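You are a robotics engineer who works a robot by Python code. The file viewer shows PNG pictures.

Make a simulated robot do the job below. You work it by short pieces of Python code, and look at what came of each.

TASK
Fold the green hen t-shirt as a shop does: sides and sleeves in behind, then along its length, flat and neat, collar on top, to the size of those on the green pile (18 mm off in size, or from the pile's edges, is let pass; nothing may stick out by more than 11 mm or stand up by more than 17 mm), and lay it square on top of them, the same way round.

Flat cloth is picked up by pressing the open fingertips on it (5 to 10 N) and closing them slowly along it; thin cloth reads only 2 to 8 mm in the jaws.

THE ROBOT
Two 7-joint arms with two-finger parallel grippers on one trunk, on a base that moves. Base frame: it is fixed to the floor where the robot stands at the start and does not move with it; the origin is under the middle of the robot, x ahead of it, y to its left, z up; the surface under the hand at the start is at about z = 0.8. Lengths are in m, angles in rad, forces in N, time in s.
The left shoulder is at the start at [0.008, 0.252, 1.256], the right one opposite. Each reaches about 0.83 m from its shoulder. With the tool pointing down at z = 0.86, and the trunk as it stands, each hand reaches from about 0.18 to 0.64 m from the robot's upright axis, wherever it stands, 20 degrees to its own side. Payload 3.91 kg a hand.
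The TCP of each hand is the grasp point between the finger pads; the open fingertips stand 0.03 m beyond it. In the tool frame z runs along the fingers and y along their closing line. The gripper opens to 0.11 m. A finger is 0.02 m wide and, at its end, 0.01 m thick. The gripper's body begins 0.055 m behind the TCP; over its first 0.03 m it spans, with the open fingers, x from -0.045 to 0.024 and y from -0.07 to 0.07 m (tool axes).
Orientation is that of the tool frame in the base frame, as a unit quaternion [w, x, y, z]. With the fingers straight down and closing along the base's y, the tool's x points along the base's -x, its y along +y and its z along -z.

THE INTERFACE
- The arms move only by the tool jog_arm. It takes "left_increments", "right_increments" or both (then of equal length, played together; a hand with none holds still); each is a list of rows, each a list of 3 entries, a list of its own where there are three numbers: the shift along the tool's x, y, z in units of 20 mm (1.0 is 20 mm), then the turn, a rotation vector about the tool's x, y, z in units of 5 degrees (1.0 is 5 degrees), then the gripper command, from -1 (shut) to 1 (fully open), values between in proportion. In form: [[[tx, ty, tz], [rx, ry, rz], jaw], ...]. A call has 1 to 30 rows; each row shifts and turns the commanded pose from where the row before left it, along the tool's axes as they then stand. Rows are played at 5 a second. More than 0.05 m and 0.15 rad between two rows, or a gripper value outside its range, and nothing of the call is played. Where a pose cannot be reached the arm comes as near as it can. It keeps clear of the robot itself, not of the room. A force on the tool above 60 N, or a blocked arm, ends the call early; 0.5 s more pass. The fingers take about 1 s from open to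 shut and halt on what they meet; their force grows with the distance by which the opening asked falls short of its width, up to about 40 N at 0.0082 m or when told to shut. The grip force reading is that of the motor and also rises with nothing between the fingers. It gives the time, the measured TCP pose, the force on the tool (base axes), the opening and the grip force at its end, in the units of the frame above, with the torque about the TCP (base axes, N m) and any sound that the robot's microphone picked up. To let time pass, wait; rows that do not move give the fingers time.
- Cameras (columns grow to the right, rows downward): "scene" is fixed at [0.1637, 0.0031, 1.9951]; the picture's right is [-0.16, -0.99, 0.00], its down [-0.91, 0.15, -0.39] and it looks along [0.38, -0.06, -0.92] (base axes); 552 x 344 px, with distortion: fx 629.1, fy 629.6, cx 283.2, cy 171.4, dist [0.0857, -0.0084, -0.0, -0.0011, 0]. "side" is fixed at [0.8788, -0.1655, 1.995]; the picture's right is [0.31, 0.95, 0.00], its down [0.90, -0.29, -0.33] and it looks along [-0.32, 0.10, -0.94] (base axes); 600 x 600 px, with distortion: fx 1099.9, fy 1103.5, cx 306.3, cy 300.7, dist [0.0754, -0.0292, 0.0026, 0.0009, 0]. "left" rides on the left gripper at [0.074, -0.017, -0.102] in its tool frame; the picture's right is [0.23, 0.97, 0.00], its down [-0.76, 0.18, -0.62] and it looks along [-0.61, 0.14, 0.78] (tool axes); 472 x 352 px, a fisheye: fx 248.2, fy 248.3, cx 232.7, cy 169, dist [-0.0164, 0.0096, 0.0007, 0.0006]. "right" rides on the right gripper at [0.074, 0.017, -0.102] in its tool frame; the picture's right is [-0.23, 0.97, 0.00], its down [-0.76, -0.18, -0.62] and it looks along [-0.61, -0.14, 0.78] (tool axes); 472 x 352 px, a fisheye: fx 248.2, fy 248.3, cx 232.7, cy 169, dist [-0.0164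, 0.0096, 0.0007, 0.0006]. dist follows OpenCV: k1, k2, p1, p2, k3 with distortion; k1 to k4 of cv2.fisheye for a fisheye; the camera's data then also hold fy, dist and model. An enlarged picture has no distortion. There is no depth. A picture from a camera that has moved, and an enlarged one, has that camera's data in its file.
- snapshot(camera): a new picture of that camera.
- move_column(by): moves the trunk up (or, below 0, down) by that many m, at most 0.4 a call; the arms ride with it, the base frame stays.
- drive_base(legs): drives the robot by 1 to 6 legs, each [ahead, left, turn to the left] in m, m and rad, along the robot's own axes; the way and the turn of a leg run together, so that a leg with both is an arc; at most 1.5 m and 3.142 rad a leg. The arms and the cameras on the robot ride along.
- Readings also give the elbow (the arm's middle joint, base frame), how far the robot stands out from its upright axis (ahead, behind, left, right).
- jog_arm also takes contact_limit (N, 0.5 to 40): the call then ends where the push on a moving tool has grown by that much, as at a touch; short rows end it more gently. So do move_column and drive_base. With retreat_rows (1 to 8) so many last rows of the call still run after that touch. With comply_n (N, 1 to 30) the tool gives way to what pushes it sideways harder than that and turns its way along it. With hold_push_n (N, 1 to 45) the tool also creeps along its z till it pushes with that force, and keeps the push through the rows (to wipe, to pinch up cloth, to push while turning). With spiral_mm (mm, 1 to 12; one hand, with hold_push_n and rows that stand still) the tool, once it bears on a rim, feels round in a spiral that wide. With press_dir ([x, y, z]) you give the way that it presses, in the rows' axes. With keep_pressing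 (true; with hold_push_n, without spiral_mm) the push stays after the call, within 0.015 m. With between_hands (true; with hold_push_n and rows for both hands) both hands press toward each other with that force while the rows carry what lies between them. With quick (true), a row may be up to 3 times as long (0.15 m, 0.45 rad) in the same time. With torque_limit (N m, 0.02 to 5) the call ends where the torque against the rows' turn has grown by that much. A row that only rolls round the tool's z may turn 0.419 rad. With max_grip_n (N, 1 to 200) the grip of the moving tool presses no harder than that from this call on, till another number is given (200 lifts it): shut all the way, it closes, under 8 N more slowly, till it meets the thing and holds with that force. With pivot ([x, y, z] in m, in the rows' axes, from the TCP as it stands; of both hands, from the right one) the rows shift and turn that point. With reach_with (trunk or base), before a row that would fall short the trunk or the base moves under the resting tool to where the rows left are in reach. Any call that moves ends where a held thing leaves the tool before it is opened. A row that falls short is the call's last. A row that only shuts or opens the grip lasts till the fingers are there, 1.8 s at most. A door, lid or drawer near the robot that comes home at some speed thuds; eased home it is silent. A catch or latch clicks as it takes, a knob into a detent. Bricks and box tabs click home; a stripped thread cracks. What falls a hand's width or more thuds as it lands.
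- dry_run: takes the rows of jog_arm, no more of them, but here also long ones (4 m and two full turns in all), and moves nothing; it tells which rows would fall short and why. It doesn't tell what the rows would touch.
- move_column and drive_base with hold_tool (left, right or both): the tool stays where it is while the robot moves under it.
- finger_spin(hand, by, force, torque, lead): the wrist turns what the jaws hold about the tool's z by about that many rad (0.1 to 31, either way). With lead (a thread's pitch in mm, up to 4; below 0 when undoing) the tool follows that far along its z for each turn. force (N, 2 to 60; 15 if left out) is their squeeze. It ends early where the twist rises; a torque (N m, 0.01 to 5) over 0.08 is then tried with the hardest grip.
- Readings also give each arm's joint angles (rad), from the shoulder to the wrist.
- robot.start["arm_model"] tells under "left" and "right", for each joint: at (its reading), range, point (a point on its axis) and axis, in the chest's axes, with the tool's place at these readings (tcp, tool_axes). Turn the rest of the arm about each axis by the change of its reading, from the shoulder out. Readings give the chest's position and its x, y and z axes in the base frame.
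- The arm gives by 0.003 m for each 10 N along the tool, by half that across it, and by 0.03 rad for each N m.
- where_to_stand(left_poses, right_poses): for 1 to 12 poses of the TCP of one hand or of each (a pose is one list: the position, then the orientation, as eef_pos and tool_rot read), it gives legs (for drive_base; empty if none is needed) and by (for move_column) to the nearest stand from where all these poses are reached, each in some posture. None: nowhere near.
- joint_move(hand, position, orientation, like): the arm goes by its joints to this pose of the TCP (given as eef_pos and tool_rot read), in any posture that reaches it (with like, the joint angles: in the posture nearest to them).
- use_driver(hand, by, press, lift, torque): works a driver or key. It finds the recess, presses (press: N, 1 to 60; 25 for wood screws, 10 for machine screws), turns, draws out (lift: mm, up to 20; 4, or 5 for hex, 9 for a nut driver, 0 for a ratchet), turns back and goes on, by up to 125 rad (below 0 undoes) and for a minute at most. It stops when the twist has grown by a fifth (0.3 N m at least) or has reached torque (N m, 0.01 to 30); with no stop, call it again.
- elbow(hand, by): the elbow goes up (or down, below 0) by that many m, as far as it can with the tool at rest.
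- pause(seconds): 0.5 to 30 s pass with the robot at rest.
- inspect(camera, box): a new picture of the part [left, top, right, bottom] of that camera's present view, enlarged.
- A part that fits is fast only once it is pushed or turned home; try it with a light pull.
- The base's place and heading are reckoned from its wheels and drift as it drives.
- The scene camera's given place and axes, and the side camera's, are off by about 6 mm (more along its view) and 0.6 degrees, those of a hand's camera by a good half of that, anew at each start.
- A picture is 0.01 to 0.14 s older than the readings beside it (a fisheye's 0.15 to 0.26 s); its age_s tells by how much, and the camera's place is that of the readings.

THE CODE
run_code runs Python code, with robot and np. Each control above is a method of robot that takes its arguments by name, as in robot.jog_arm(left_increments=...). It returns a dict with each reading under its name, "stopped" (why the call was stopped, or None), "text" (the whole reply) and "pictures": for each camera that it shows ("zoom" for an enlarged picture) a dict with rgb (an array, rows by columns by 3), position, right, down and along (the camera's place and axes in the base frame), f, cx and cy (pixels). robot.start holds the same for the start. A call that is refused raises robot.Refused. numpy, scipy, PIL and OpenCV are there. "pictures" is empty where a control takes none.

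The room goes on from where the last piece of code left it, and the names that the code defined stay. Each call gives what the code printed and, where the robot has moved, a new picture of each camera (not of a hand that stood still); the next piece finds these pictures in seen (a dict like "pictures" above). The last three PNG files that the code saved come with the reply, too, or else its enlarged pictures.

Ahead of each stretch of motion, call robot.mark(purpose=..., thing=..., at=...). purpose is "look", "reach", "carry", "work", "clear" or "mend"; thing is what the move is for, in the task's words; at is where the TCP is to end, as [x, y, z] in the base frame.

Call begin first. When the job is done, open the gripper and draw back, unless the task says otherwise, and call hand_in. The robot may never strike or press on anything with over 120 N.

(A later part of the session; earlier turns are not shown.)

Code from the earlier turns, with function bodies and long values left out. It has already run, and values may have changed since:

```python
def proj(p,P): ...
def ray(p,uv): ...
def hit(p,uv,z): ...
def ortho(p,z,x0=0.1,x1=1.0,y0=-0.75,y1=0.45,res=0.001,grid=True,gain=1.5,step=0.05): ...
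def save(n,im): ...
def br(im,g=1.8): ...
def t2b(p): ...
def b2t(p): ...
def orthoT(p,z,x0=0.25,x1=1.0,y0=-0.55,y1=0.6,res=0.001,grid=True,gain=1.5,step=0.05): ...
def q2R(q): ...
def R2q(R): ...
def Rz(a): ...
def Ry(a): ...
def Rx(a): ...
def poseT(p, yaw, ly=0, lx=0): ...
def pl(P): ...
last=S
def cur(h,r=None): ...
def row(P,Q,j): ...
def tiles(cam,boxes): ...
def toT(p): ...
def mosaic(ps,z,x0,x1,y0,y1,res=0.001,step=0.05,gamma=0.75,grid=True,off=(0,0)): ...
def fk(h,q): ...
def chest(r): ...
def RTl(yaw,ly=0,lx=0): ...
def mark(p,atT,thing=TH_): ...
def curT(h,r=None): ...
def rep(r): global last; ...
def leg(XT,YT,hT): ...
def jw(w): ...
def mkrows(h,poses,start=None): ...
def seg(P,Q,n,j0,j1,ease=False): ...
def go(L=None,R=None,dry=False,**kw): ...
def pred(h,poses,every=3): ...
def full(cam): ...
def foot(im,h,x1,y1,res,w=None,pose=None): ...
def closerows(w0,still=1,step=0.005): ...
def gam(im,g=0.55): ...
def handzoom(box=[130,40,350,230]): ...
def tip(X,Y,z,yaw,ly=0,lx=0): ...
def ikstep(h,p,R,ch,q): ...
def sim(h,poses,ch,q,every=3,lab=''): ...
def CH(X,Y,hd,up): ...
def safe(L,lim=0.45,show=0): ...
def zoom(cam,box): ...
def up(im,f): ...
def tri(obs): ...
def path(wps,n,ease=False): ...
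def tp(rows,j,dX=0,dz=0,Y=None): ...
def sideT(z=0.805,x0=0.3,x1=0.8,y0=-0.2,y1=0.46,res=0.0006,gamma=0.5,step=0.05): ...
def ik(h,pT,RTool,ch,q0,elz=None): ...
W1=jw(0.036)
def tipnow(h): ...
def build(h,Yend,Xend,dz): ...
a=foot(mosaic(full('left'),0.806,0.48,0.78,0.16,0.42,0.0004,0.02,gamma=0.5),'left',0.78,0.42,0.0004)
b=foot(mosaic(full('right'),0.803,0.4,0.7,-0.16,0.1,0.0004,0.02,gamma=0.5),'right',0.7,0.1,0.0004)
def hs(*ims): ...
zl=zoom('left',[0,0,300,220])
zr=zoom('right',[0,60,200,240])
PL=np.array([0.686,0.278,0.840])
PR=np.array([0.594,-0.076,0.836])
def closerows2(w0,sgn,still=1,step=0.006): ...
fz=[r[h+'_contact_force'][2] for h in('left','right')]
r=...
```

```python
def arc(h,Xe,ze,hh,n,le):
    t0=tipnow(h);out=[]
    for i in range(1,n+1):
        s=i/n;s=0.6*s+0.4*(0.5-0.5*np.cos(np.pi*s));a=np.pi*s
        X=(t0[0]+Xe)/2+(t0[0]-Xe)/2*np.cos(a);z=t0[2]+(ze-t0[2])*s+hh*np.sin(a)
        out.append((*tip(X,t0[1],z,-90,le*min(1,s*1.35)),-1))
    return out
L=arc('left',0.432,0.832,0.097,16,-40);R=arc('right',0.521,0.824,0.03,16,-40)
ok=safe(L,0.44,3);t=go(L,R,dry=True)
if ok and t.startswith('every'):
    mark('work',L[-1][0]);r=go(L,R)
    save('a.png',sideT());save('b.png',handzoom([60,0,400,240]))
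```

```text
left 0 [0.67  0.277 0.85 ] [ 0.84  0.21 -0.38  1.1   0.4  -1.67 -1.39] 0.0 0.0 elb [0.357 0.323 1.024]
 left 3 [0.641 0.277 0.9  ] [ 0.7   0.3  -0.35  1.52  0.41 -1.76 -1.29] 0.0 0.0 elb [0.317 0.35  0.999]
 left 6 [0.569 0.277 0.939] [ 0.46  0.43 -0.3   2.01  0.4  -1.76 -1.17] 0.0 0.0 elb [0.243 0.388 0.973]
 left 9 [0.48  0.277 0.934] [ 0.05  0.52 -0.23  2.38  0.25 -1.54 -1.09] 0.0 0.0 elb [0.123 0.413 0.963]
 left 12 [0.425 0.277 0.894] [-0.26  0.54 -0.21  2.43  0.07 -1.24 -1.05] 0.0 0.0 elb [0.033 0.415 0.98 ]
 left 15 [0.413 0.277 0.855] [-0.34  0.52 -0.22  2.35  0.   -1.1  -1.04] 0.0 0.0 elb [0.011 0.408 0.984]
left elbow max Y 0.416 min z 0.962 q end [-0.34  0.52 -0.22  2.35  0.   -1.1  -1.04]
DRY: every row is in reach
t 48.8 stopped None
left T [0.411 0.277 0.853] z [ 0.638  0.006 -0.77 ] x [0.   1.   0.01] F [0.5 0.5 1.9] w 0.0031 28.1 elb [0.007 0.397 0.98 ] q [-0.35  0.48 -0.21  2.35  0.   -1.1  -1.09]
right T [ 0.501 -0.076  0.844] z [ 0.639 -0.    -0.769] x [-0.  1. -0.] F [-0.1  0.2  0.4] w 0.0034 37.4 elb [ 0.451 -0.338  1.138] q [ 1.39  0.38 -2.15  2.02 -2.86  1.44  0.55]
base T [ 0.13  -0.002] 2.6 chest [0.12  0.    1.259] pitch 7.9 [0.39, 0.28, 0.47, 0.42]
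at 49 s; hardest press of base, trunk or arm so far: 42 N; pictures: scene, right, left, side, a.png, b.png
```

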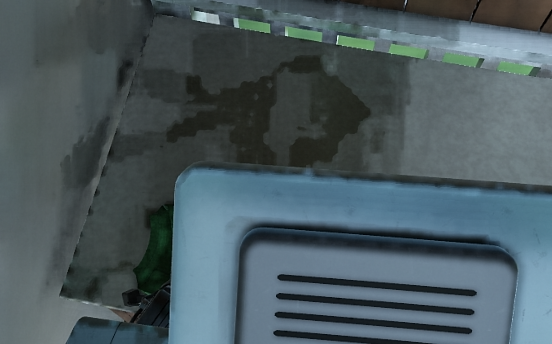

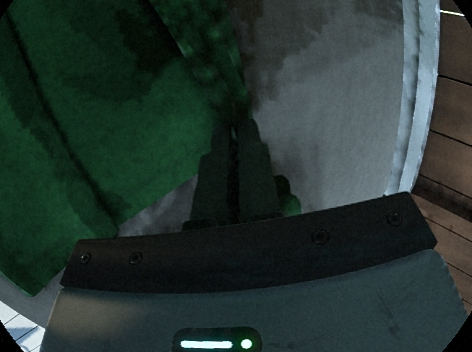

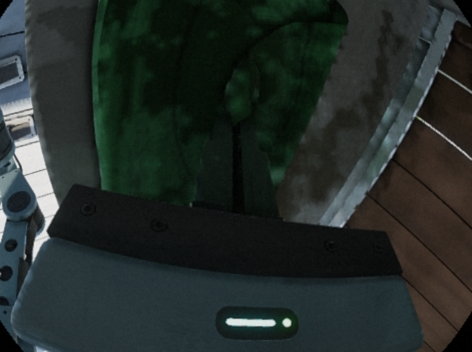

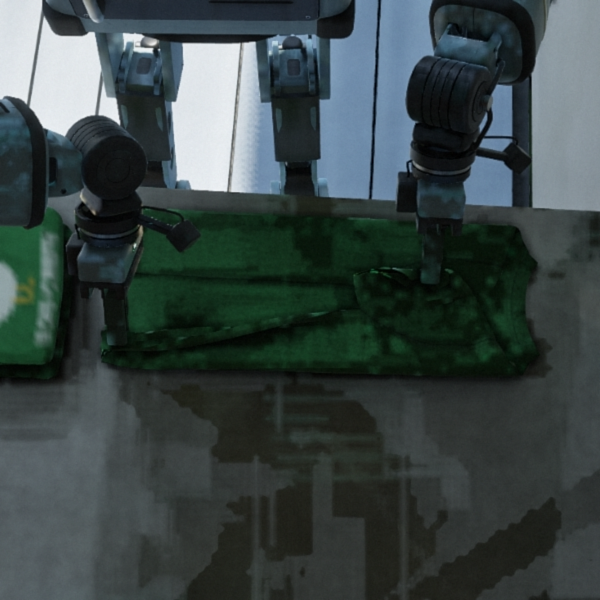

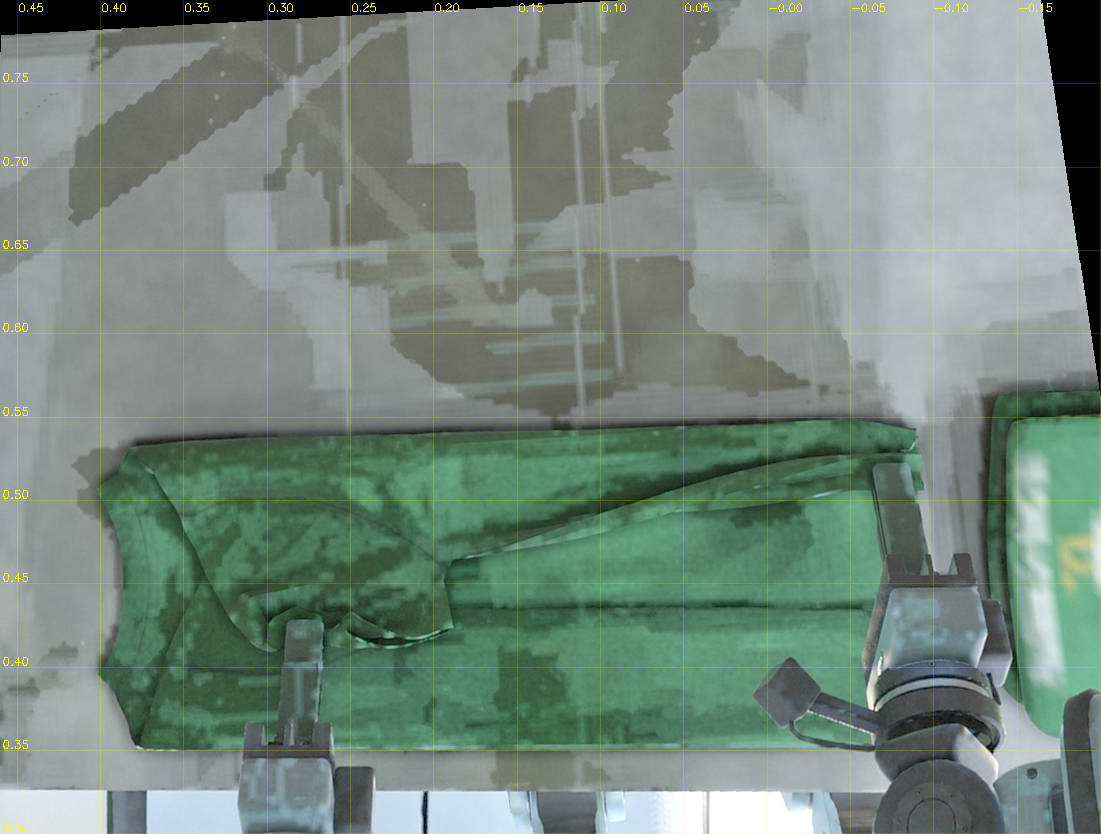

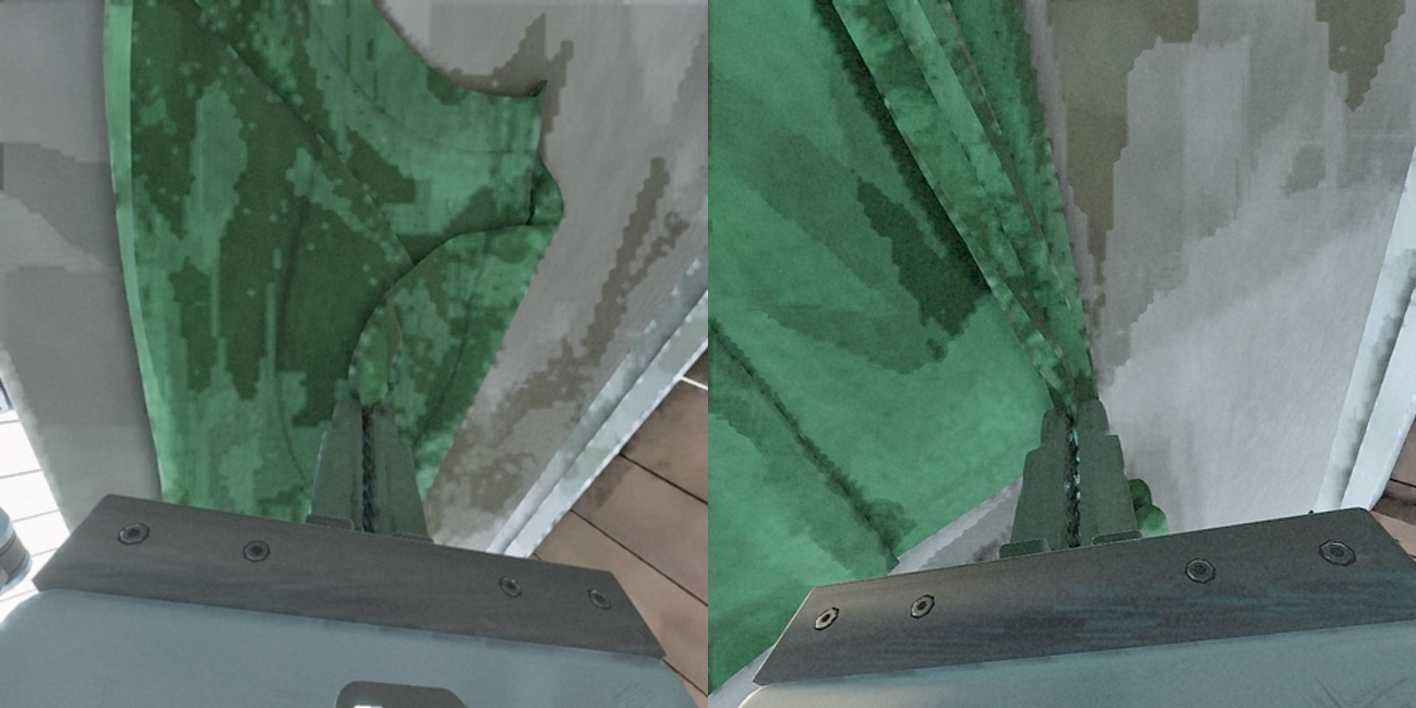

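```python
def release(h,dx,n0=2):
    t0=tipnow(h);Y=t0[1];X=t0[0]+dx;z=t0[2]
    out=[(*tip(t0[0]+dx*(i+1)/n0,Y,z,-90,-40),-1) for i in range(n0)]
    W=jw(0.028)
    out+=[(*tip(X+0.002,Y,z+0.003,-90,-40),jw(0.016)),(*tip(X+0.003,Y,z+0.006,-90,-40),W),(*tip(X+0.003,Y,z+0.006,-90,-40),W)]
    wp=[[X+0.003,Y,z+0.006,-90,-40],[X-0.03,Y,z+0.009,-90,-36],[X-0.055,Y,z+0.025,-90,-28],[X-0.06,Y,z+0.06,-90,-18]]
    return out+tp(path(wp,7),W)
L=release('left',0.002);R=release('right',-0.011)
ok=safe(L,0.45,3);t=go(L,R,dry=True)
if ok and t.startswith('every'):
    mark('clear',L[-1][0]);r=go(L,R)
    save('a.png',sideT(x1=0.65,res=0.0005));save('b.png',handzoom([60,0,440,240]))
```

```text
left 0 [0.412 0.277 0.853] [-0.35  0.48 -0.2   2.35  0.01 -1.09 -1.09] 0.0 0.0 elb [0.006 0.397 0.98 ]
 left 3 [0.416 0.277 0.859] [-0.34  0.49 -0.2   2.36  0.02 -1.12 -1.09] 0.0 0.0 elb [0.011 0.398 0.979]
 left 6 [0.389 0.277 0.862] [-0.4   0.5  -0.19  2.42  0.03 -1.17 -1.08] 0.0 0.0 elb [-0.006  0.403  0.989]
 left 9 [0.362 0.277 0.888] [-0.32  0.6  -0.2   2.51  0.2  -1.47 -1.02] 0.007 0.0 elb [0.022 0.431 0.993]
 left 11 [0.363 0.277 0.919] [ 0.06  0.95 -0.5   2.51  0.52 -1.59 -0.65] 0.018 0.02 elb [0.126 0.516 1.05 ]
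left elbow max Y 0.516 min z 0.979 q end [ 0.06  0.95 -0.5   2.51  0.52 -1.59 -0.65]
DRY: left hand would fall short: row 10, 11, 12 (row 10: joint 4 at its end (1 is at the shoulder); short by 0.01 m and 0.052 rad; the last pose is in reach with the trunk moved by -0.4 m; with reach_with the robot looks for a place from which the rows are in reach)
at 49 s; hardest press of base, trunk or arm so far: 42 N; pictures: scene, side
```

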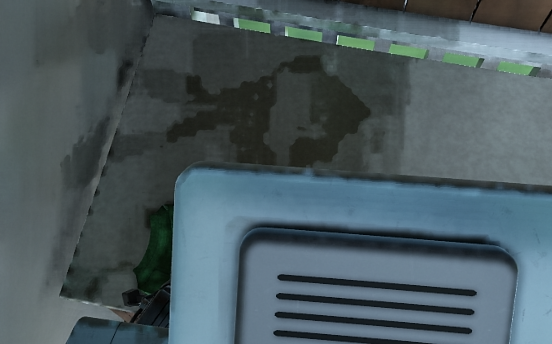

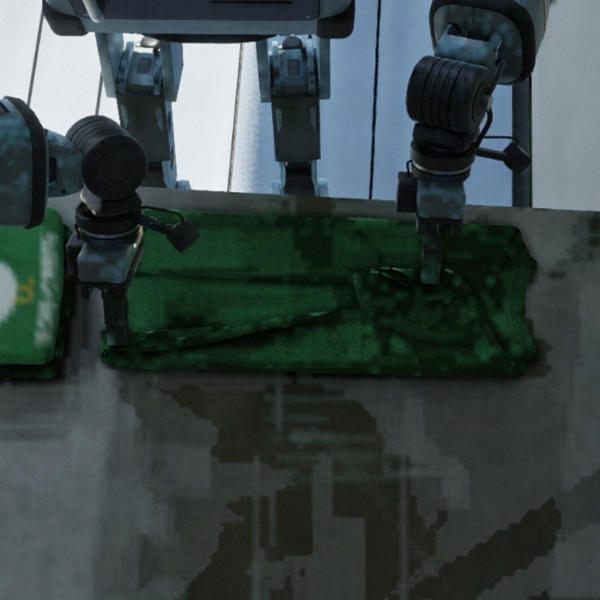

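```python
def release(h,dx,dY,n0=2):
    t0=tipnow(h);Y=t0[1];X=t0[0]+dx;z=t0[2]
    out=[(*tip(t0[0]+dx*(i+1)/n0,Y,z,-90,-40),-1) for i in range(n0)]
    W=jw(0.028)
    out+=[(*tip(X+0.002,Y,z+0.003,-90,-40),jw(0.016)),(*tip(X+0.003,Y,z+0.006,-90,-40),W),(*tip(X+0.003,Y,z+0.006,-90,-40),W)]
    wp=[[X+0.003,Y,z+0.006,-90,-40],[X-0.028,Y,z+0.008,-90,-33],[X-0.05,Y+dY*0.1,z+0.017,-90,-22],[X-0.052,Y+dY,z+0.045,-90,-8]]
    return out+tp(path(wp,9),W)
L=release('left',0.002,-0.12);R=release('right',-0.011,-0.02)
ok=safe(L,0.45,2);t=go(L,R,dry=True)
if ok and t.startswith('every'):
    mark('clear',L[-1][0]);r=go(L,R)
    save('a.png',sideT(x1=0.65,res=0.0005));save('b.png',handzoom([60,0,440,240]))
```

```text
left 0 [0.412 0.277 0.853] [-0.35  0.48 -0.2   2.35  0.01 -1.09 -1.09] 0.0 0.0 elb [0.006 0.397 0.98 ]
 left 2 [0.415 0.277 0.856] [-0.34  0.48 -0.2   2.35  0.01 -1.11 -1.09] 0.0 0.0 elb [0.009 0.398 0.979]
 left 4 [0.416 0.277 0.859] [-0.34  0.49 -0.2   2.36  0.02 -1.12 -1.09] 0.0 0.0 elb [0.011 0.398 0.979]
 left 6 [0.382 0.276 0.865] [-0.34  0.52 -0.19  2.44  0.11 -1.33 -1.09] 0.0 0.0 elb [0.01  0.407 0.984]
 left 8 [0.372 0.254 0.881] [-0.18  0.47 -0.26  2.47  0.21 -1.71 -1.08] 0.0 0.0 elb [0.055 0.393 0.961]
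 left 10 [0.374 0.223 0.892] [-0.02  0.41 -0.38  2.45  0.24 -1.93 -1.01] 0.0 0.0 elb [0.1   0.375 0.946]
 left 12 [0.376 0.182 0.901] [ 0.22  0.49 -0.66  2.42  0.38 -2.01 -0.7 ] 0.0 0.0 elb [0.17  0.397 0.957]
 left 13 [0.376 0.157 0.905] [ 0.37  0.51 -0.84  2.39  0.45 -2.01 -0.53] 0.0 0.0 elb [0.208 0.401 0.967]
left elbow max Y 0.407 min z 0.941 q end [ 0.37  0.51 -0.84  2.39  0.45 -2.01 -0.53]
DRY: every row is in reach
t 52.8 stopped None
left T [0.376 0.157 0.906] z [ 0.142 -0.008 -0.99 ] x [-0.01  1.   -0.01] F [0.1 0.1 0.7] w 0.0279 0.1 elb [0.206 0.399 0.965] q [ 0.36  0.51 -0.82  2.4   0.44 -2.01 -0.54]
right T [ 0.453 -0.098  0.895] z [ 0.145 -0.    -0.989] x [-0.  1. -0.] F [-0.2 -0.4  0.4] w 0.028 0.1 elb [ 0.454 -0.382  1.2  ] q [ 1.58  0.53 -2.02  2.15 -2.13  1.25  0.24]
base T [ 0.13  -0.002] 2.6 chest [0.12  0.001 1.258] pitch 8.0 [0.37, 0.28, 0.47, 0.47]
at 53 s; hardest press of base, trunk or arm so far: 42 N; pictures: scene, right, left, side, a.png, b.png
```

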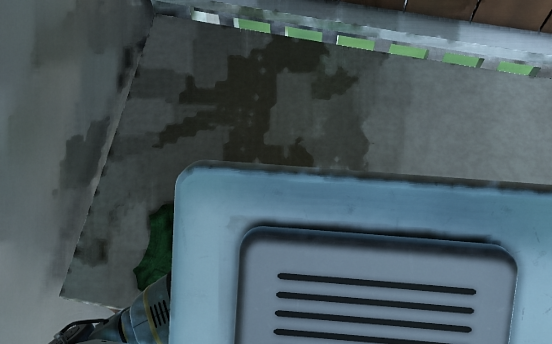

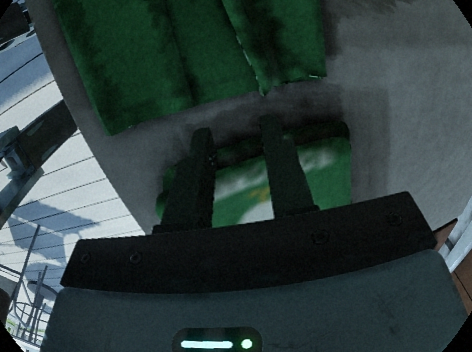

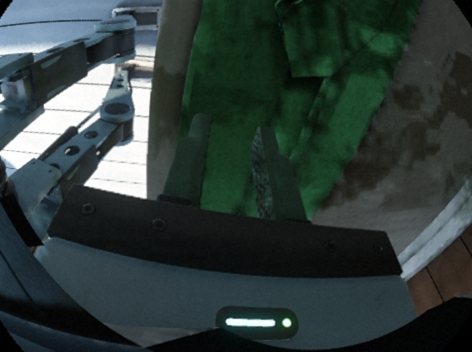

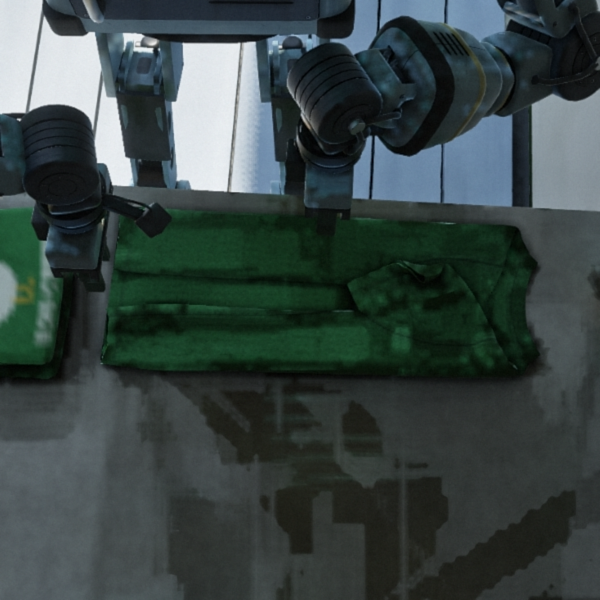

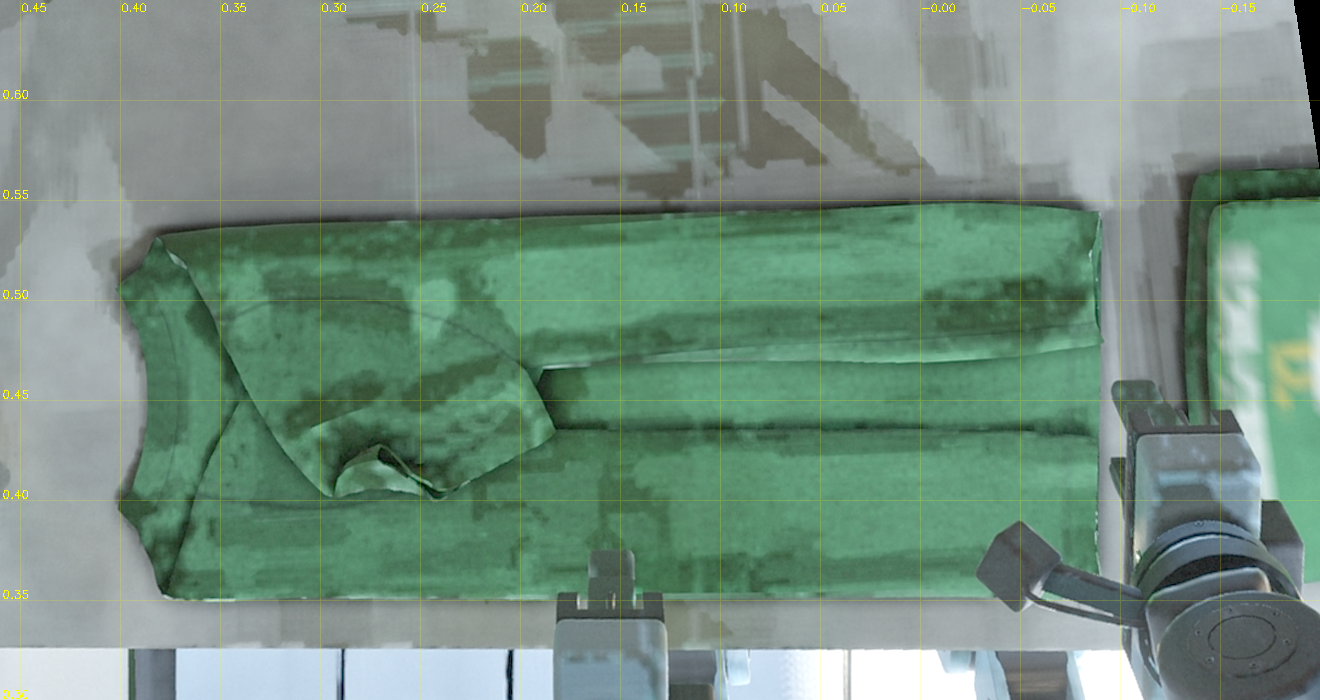

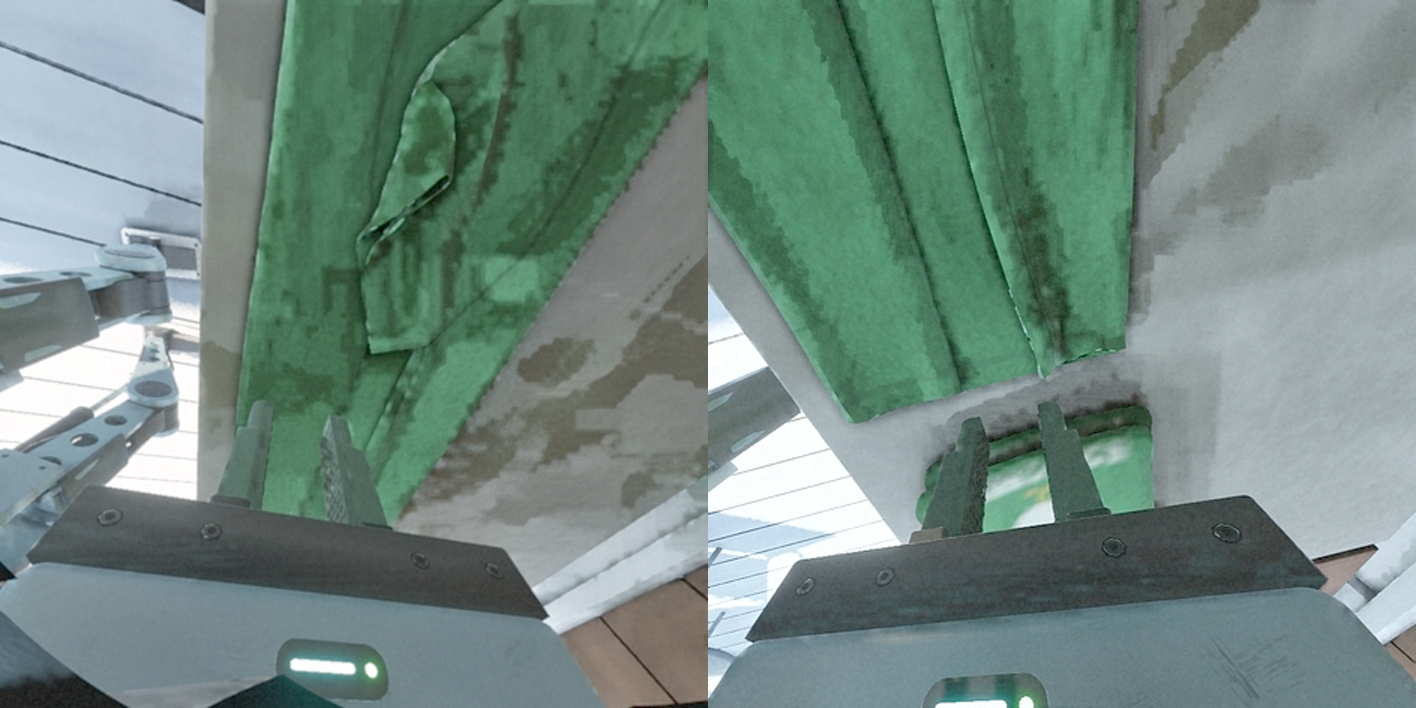

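```python
zs=zoom('side',[360,230,480,350]);zl=zoom('left',[240,0,350,110]);zs2=zoom('side',[90,270,200,380]);zr=zoom('right',[220,10,340,130])
save('a.png',hs(up(gam(zs['rgb'],0.5),1.2),up(gam(zl['rgb'],0.5),720/472)))
save('b.png',hs(up(gam(zs2['rgb'],0.5),1.2),up(gam(zr['rgb'],0.5),720/472)))
```

```text
at 53 s; hardest press of base, trunk or arm so far: 42 N; pictures: a.png, b.png
```

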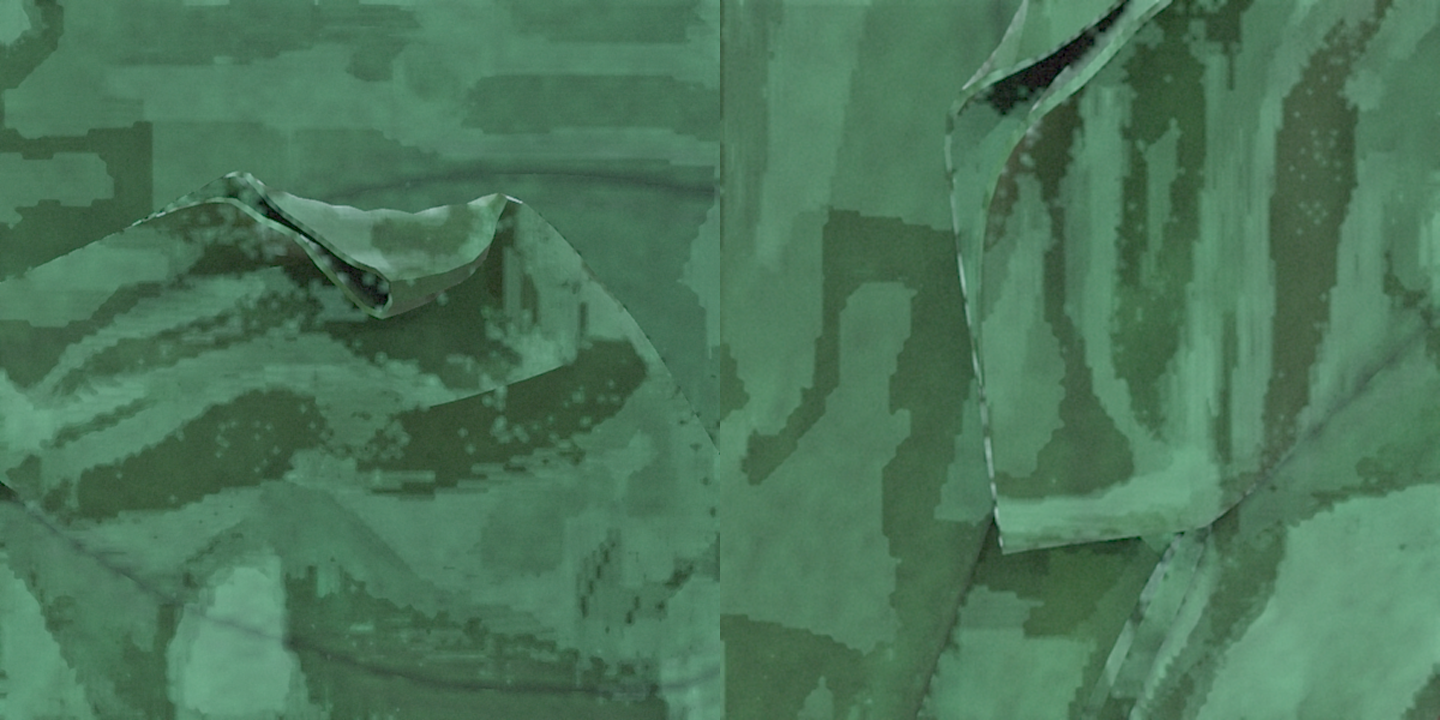

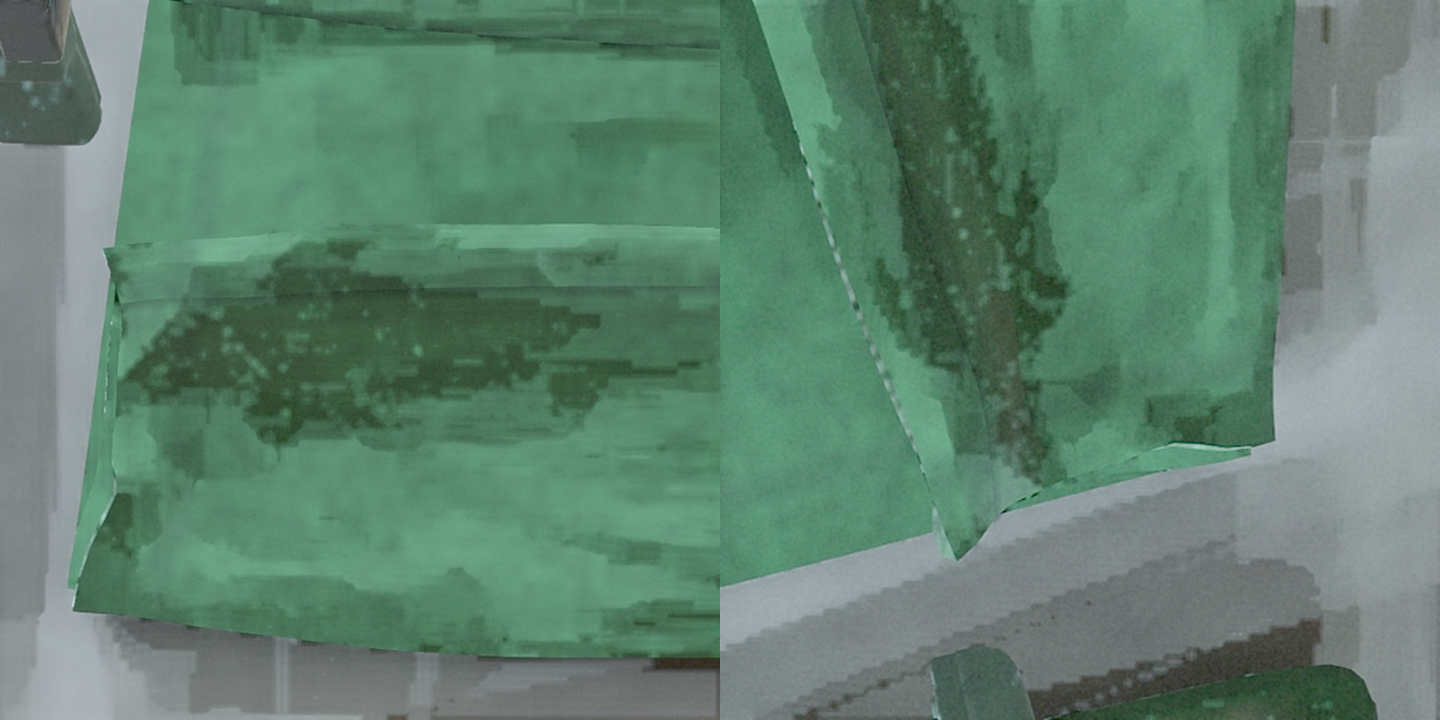

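```python
k=472/720
print('far flap hem corner',tri([(zs2,(105/1.2,248/1.2)),(zr,((960-720)*k,558*k))]))
print('far fold outer at hem',tri([(zs2,(74/1.2,610/1.2)),(zr,((1274-720)*k,440*k))]))
print('far fold top at hem',tri([(zs2,(115/1.2,492/1.2)),(zr,((1175-720)*k,445*k))]))
print('sleeve lower corner',tri([(seen['side'],(347,283)),(zl,((1002-720)*k,552*k))]))
print('curl base',tri([(zs,(235/1.2,175/1.2)),(zl,((955-720)*k,105*k))]))
zl2=zoom('left',[60,0,440,240]);k2=472/708
print('curl tip',tri([(zs,(385/1.2,315/1.2)),(zl2,(450*k2,178*k2))]))
zs3=zoom('side',[90,190,200,300]);zr3=zoom('right',[80,40,220,150])
save('a.png',hs(up(gam(zs3['rgb'],0.5),1.2),up(gam(zr3['rgb'],0.5),720/472)))
zr4=zoom('right',[0,150,120,330]);save('b.png',up(gam(zr4['rgb'],0.8),2))
```

```text
far flap hem corner (array([ 0.487, -0.089,  0.834]), [0.0036, 0.0036])
far fold outer at hem (array([ 0.546, -0.091,  0.815]), [0.004, 0.004])
far fold top at hem (array([ 0.527, -0.085,  0.821]), [0.0039, 0.0039])
sleeve lower corner (array([0.436, 0.182, 0.813]), [0.0, 0.0])
curl base (array([0.404, 0.24 , 0.813]), [0.001, 0.001])
curl tip (array([0.435, 0.269, 0.825]), [0.0, 0.0])
at 53 s; hardest press of base, trunk or arm so far: 42 N; pictures: a.png, b.png
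```

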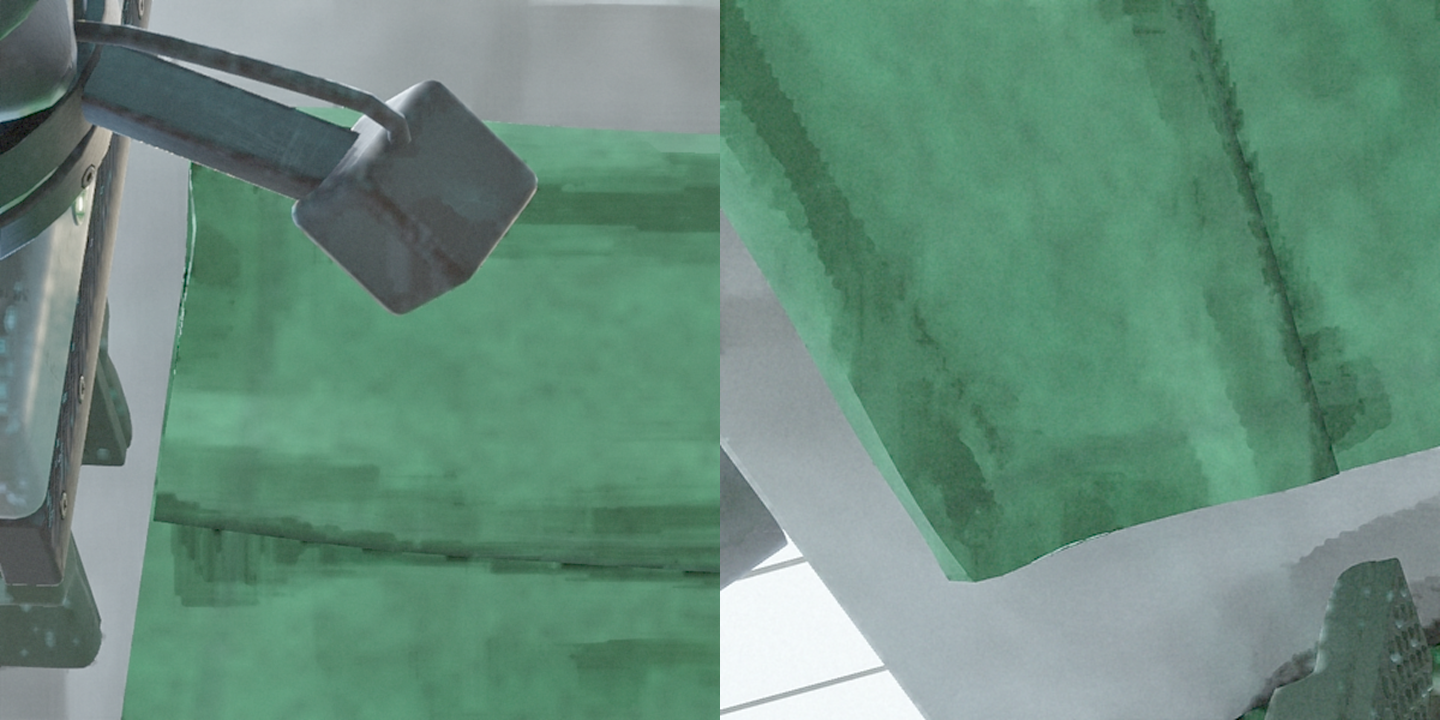

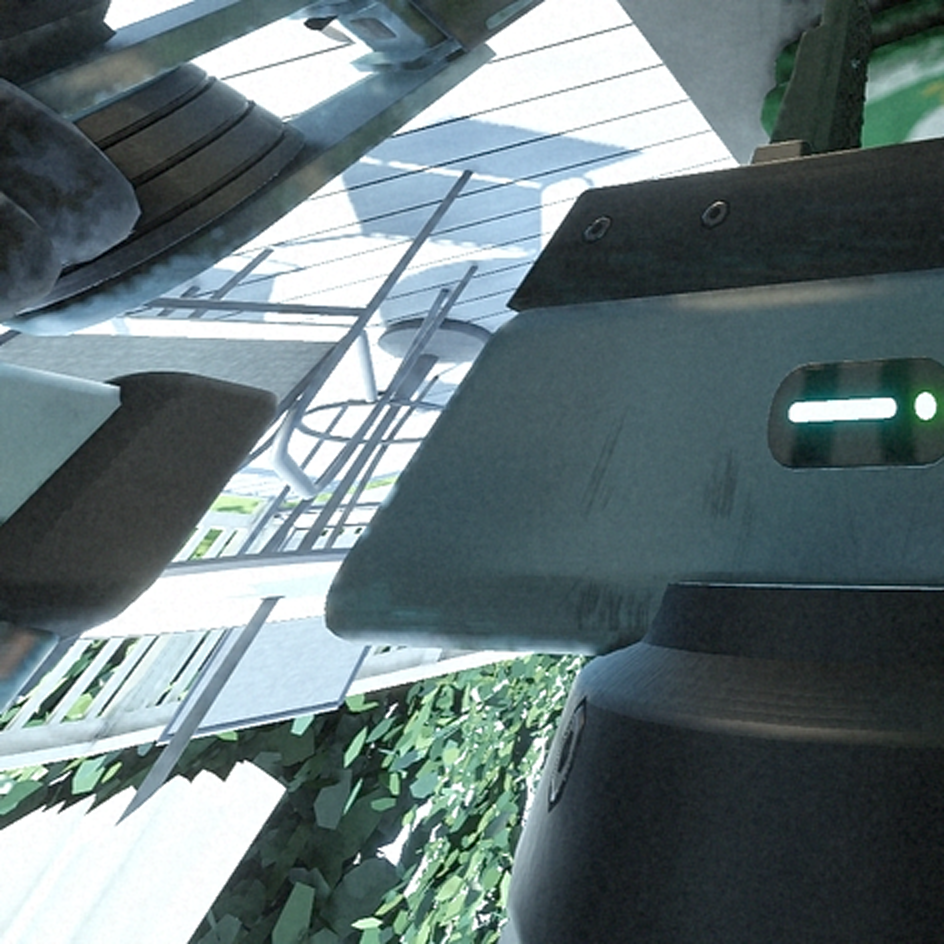

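```python
print('chair leg',b2t(hit(zr4,[(235,86)],0.0)))
t0=tipnow('left')
for ly in(-5,-10):
    wp=[[*t0,-90,-8],[0.44,0.23,0.865,-90,ly],[0.466,0.269,0.84,-90,ly],[0.462,0.269,0.8165,-90,ly]]
    A=path(wp,9,True);L=[(*tip(*a),jw(0.028)+(-1-jw(0.028))*min(1,(i+1)/2)) for i,a in enumerate(A)]
    wp=[wp[-1],[0.42,0.269,0.8165,-90,ly],[0.39,0.269,0.819,-90,ly],[0.372,0.269,0.822,-90,ly]]
    L+=tp(path(wp,9),-1)
    wp=[wp[-1],[0.368,0.262,0.84,-90,ly],[0.372,0.2,0.865,-90,ly]]
    L+=tp(path(wp,4,True),-1)
    safe(L,0.45,2);go(L,dry=True)
```

```text
chair leg [[-0.974 -0.822  0.   ]]
 left 0 [0.385 0.167 0.906] [ 0.42  0.56 -0.84  2.38  0.52 -1.98 -0.51] 0.0 0.0 elb [0.22  0.415 0.978]
 left 2 [0.411 0.196 0.902] [ 0.51  0.68 -0.85  2.31  0.68 -1.87 -0.51] 0.0 0.0 elb [0.237 0.45  1.008]
 left 4 [0.439 0.233 0.894] [ 0.56  0.78 -0.83  2.21  0.77 -1.76 -0.59] 0.0 0.0 elb [0.239 0.476 1.032]
 left 6 [0.463 0.268 0.873] [ 0.55  0.83 -0.8   2.1   0.8  -1.64 -0.7 ] 0.0 0.0 elb [0.232 0.489 1.043]
 left 8 [0.459 0.269 0.846] [ 0.51  0.82 -0.82  2.05  0.75 -1.58 -0.72] 0.0 0.0 elb [0.224 0.487 1.036]
 left 10 [0.439 0.269 0.846] [ 0.47  0.86 -0.82  2.12  0.74 -1.57 -0.68] 0.0 0.0 elb [0.212 0.494 1.039]
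 left 12 [0.419 0.269 0.846] [ 0.42  0.89 -0.82  2.17  0.72 -1.56 -0.65] 0.0 0.0 elb [0.199 0.501 1.043]
 left 14 [0.399 0.269 0.848] [ 0.38  0.92 -0.83  2.23  0.7  -1.55 -0.62] 0.0 0.0 elb [0.188 0.508 1.048]
 left 16 [0.379 0.269 0.85 ] [ 0.34  0.96 -0.83  2.29  0.68 -1.55 -0.58] 0.0 0.0 elb [0.177 0.515 1.054]
 left 18 [0.365 0.263 0.868] [ 0.33  0.97 -0.82  2.37  0.68 -1.6  -0.53] 0.0 0.0 elb [0.175 0.518 1.057]
 left 20 [0.367 0.222 0.893] [ 0.43  0.84 -0.88  2.42  0.68 -1.77 -0.45] 0.0 0.0 elb [0.204 0.489 1.031]
 left 21 [0.369 0.2   0.895] [ 0.49  0.77 -0.94  2.41  0.67 -1.82 -0.4 ] 0.0 0.0 elb [0.221 0.472 1.02 ]
left elbow max Y 0.519 min z 0.978 q end [ 0.49  0.77 -0.94  2.41  0.67 -1.82 -0.4 ]
DRY: every row is in reach
 left 0 [0.385 0.167 0.906] [ 0.41  0.56 -0.84  2.39  0.5  -1.97 -0.51] 0.0 0.0 elb [0.217 0.416 0.977]
 left 2 [0.409 0.196 0.902] [ 0.48  0.69 -0.85  2.35  0.6  -1.84 -0.51] 0.0 0.0 elb [0.227 0.452 1.005]
 left 4 [0.437 0.233 0.894] [ 0.49  0.78 -0.8   2.27  0.67 -1.72 -0.59] 0.0 0.0 elb [0.224 0.478 1.027]
 left 6 [0.46  0.268 0.873] [ 0.48  0.84 -0.76  2.15  0.7  -1.59 -0.69] 0.0 0.0 elb [0.216 0.492 1.039]
 left 8 [0.457 0.269 0.846] [ 0.44  0.84 -0.79  2.11  0.65 -1.53 -0.71] 0.0 0.0 elb [0.208 0.49  1.033]
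 left 10 [0.437 0.269 0.846] [ 0.4   0.87 -0.79  2.17  0.64 -1.52 -0.67] 0.0 0.0 elb [0.196 0.497 1.037]
 left 12 [0.417 0.269 0.846] [ 0.35  0.9  -0.79  2.22  0.61 -1.51 -0.64] 0.0 0.0 elb [0.183 0.504 1.041]
 left 14 [0.397 0.269 0.847] [ 0.3   0.94 -0.8   2.28  0.59 -1.5  -0.6 ] 0.0 0.0 elb [0.172 0.511 1.047]
 left 16 [0.377 0.269 0.85 ] [ 0.26  0.97 -0.8   2.34  0.56 -1.5  -0.57] 0.0 0.0 elb [0.161 0.517 1.053]
 left 18 [0.363 0.263 0.868] [ 0.25  0.98 -0.8   2.42  0.56 -1.55 -0.53] 0.0 0.0 elb [0.159 0.52  1.057]
 left 20 [0.364 0.222 0.892] [ 0.35  0.84 -0.85  2.47  0.55 -1.75 -0.47] 0.0 0.0 elb [0.186 0.488 1.025]
 left 21 [0.367 0.2   0.895] [ 0.4   0.77 -0.91  2.45  0.53 -1.8  -0.43] 0.0 0.0 elb [0.202 0.47  1.012]
left elbow max Y 0.521 min z 0.977 q end [ 0.4   0.77 -0.91  2.45  0.53 -1.8  -0.43]
DRY: every row is in reach
at 53 s; hardest press of base, trunk or arm so far: 42 N; pictures: scene, side
```

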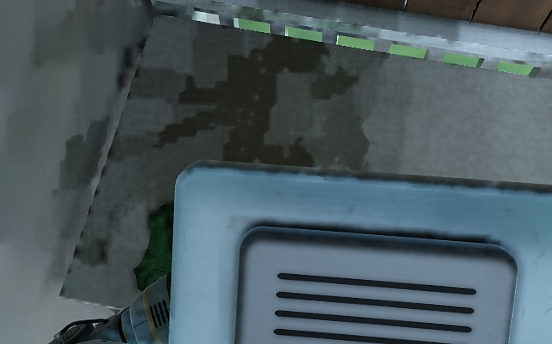

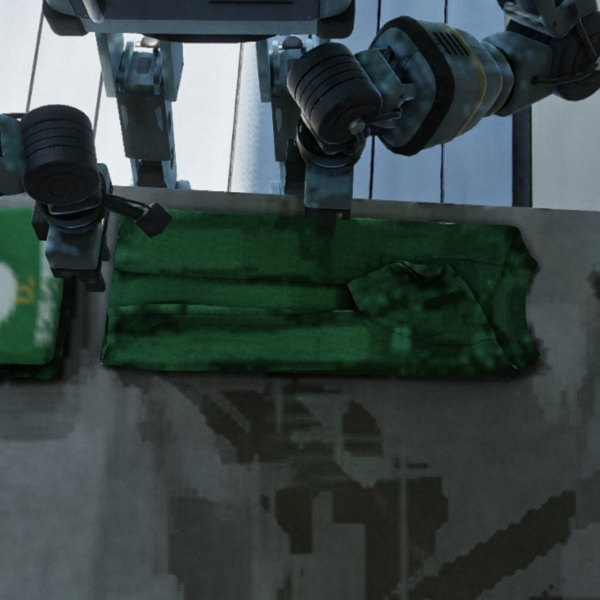

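```python
W1=jw(0.036)
tl,tr=tipnow('left'),tipnow('right')
A=path([[*tl,-90,-8],[0.372,0.05,0.868,-45,-3],[0.372,-0.05,0.85,-3,0],[0.372,-0.062,0.832,0,0]],14,True)
B=path([[*tr,-90,-8],[0.505,-0.085,0.868,-135,-3],[0.526,-0.065,0.855,-172,0],[0.527,-0.062,0.832,-180,0]],14,True)
sv=np.arange(1,15)/14
A[:,3]=-90+90*np.minimum(1,sv*14/13);B[:,3]=-90-90*np.minimum(1,sv*14/13)
L=tp(A,W1);R=tp(B,W1)
ok=safe(L,0.45,3);sim('right',R,chest(last),np.array(last['right_joint angles']),3);t=go(L,R,dry=True)
if ok and t.startswith('every'):
    mark('reach',L[-1][0]);r=go(L,R)
    a=foot(mosaic(full('left'),0.812,0.3,0.6,-0.2,0.06,0.0004,0.02,gamma=0.5),'left',0.6,0.06,0.0004)
    b=foot(mosaic(full('right'),0.812,0.3,0.6,-0.2,0.06,0.0004,0.02,gamma=0.5),'right',0.6,0.06,0.0004)
    save('a.png',hs(a,b))
```

```text
left 0 [0.376 0.147 0.906] [ 0.43  0.51 -0.9   2.38  0.48 -2.01 -0.34] 0.0 0.0 elb [0.224 0.4   0.971]
 left 3 [0.372 0.102 0.903] [ 0.58  0.43 -1.09  2.3   0.56 -2.01  0.2 ] 0.0 0.0 elb [0.268 0.375 0.977]
 left 6 [0.371 0.042 0.897] [ 0.71  0.29 -1.23  2.16  0.63 -1.98  0.7 ] 0.0 0.0 elb [0.307 0.328 0.983]
 left 9 [ 0.372 -0.022  0.889] [ 0.81  0.12 -1.35  1.96  0.71 -1.92  1.17] 0.0 0.0 elb [0.339 0.273 0.996]
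 left 12 [ 0.372 -0.057  0.872] [ 0.85  0.04 -1.42  1.83  0.72 -1.84  1.56] 0.0 0.0 elb [0.348 0.245 1.003]
 left 13 [ 0.372 -0.062  0.862] [ 0.86  0.03 -1.45  1.79  0.73 -1.79  1.57] 0.0 0.0 elb [0.351 0.242 1.006]
left elbow max Y 0.4 min z 0.971 q end [ 0.86  0.03 -1.45  1.79  0.73 -1.79  1.57]
 right 0 [ 0.458 -0.097  0.895] [ 1.57  0.54 -1.99  2.13 -2.1   1.25  0.33] 0.0 0.0 elb [ 0.452 -0.384  1.197]
 right 3 [ 0.481 -0.093  0.897] [ 1.53  0.54 -1.91  2.04 -2.03  1.27  0.57] 0.0 0.0 elb [ 0.45  -0.384  1.189]
 right 6 [ 0.506 -0.084  0.898] [ 1.5   0.51 -1.84  1.91 -1.94  1.29  0.81] 0.0 0.0 elb [ 0.452 -0.375  1.181]
 right 9 [ 0.526 -0.065  0.886] [ 1.45  0.44 -1.78  1.76 -1.88  1.31  1.07] 0.0 0.0 elb [ 0.456 -0.353  1.165]
 right 12 [ 0.527 -0.062  0.867] [ 1.39  0.43 -1.76  1.72 -1.93  1.31  1.41] 0.0 0.0 elb [ 0.452 -0.348  1.148]
 right 13 [ 0.527 -0.062  0.862] [ 1.38  0.42 -1.76  1.7  -1.93  1.3   1.41] 0.0 0.0 elb [ 0.452 -0.346  1.145]
DRY: every row is in reach
t 56.7 stopped None
left T [ 0.371 -0.062  0.86 ] z [-0.001  0.008 -1.   ] x [-1.  0.  0.] F [0.1 0.  0.3] w 0.0359 0.0 elb [0.326 0.236 0.986] q [ 0.76  0.01 -1.36  1.79  0.63 -1.87  1.48]
right T [ 0.527 -0.061  0.863] z [-0.002 -0.002 -1.   ] x [ 1.  0. -0.] F [ 0.2 -0.5  0.3] w 0.036 0.0 elb [ 0.453 -0.345  1.148] q [ 1.39  0.42 -1.77  1.7  -1.92  1.29  1.41]
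base T [ 0.13  -0.002] 2.6 chest [0.12  0.001 1.259] pitch 8.0 [0.49, 0.28, 0.31, 0.42]
at 57 s; hardest press of base, trunk or arm so far: 42 N; pictures: scene, right, left, side, a.png
```

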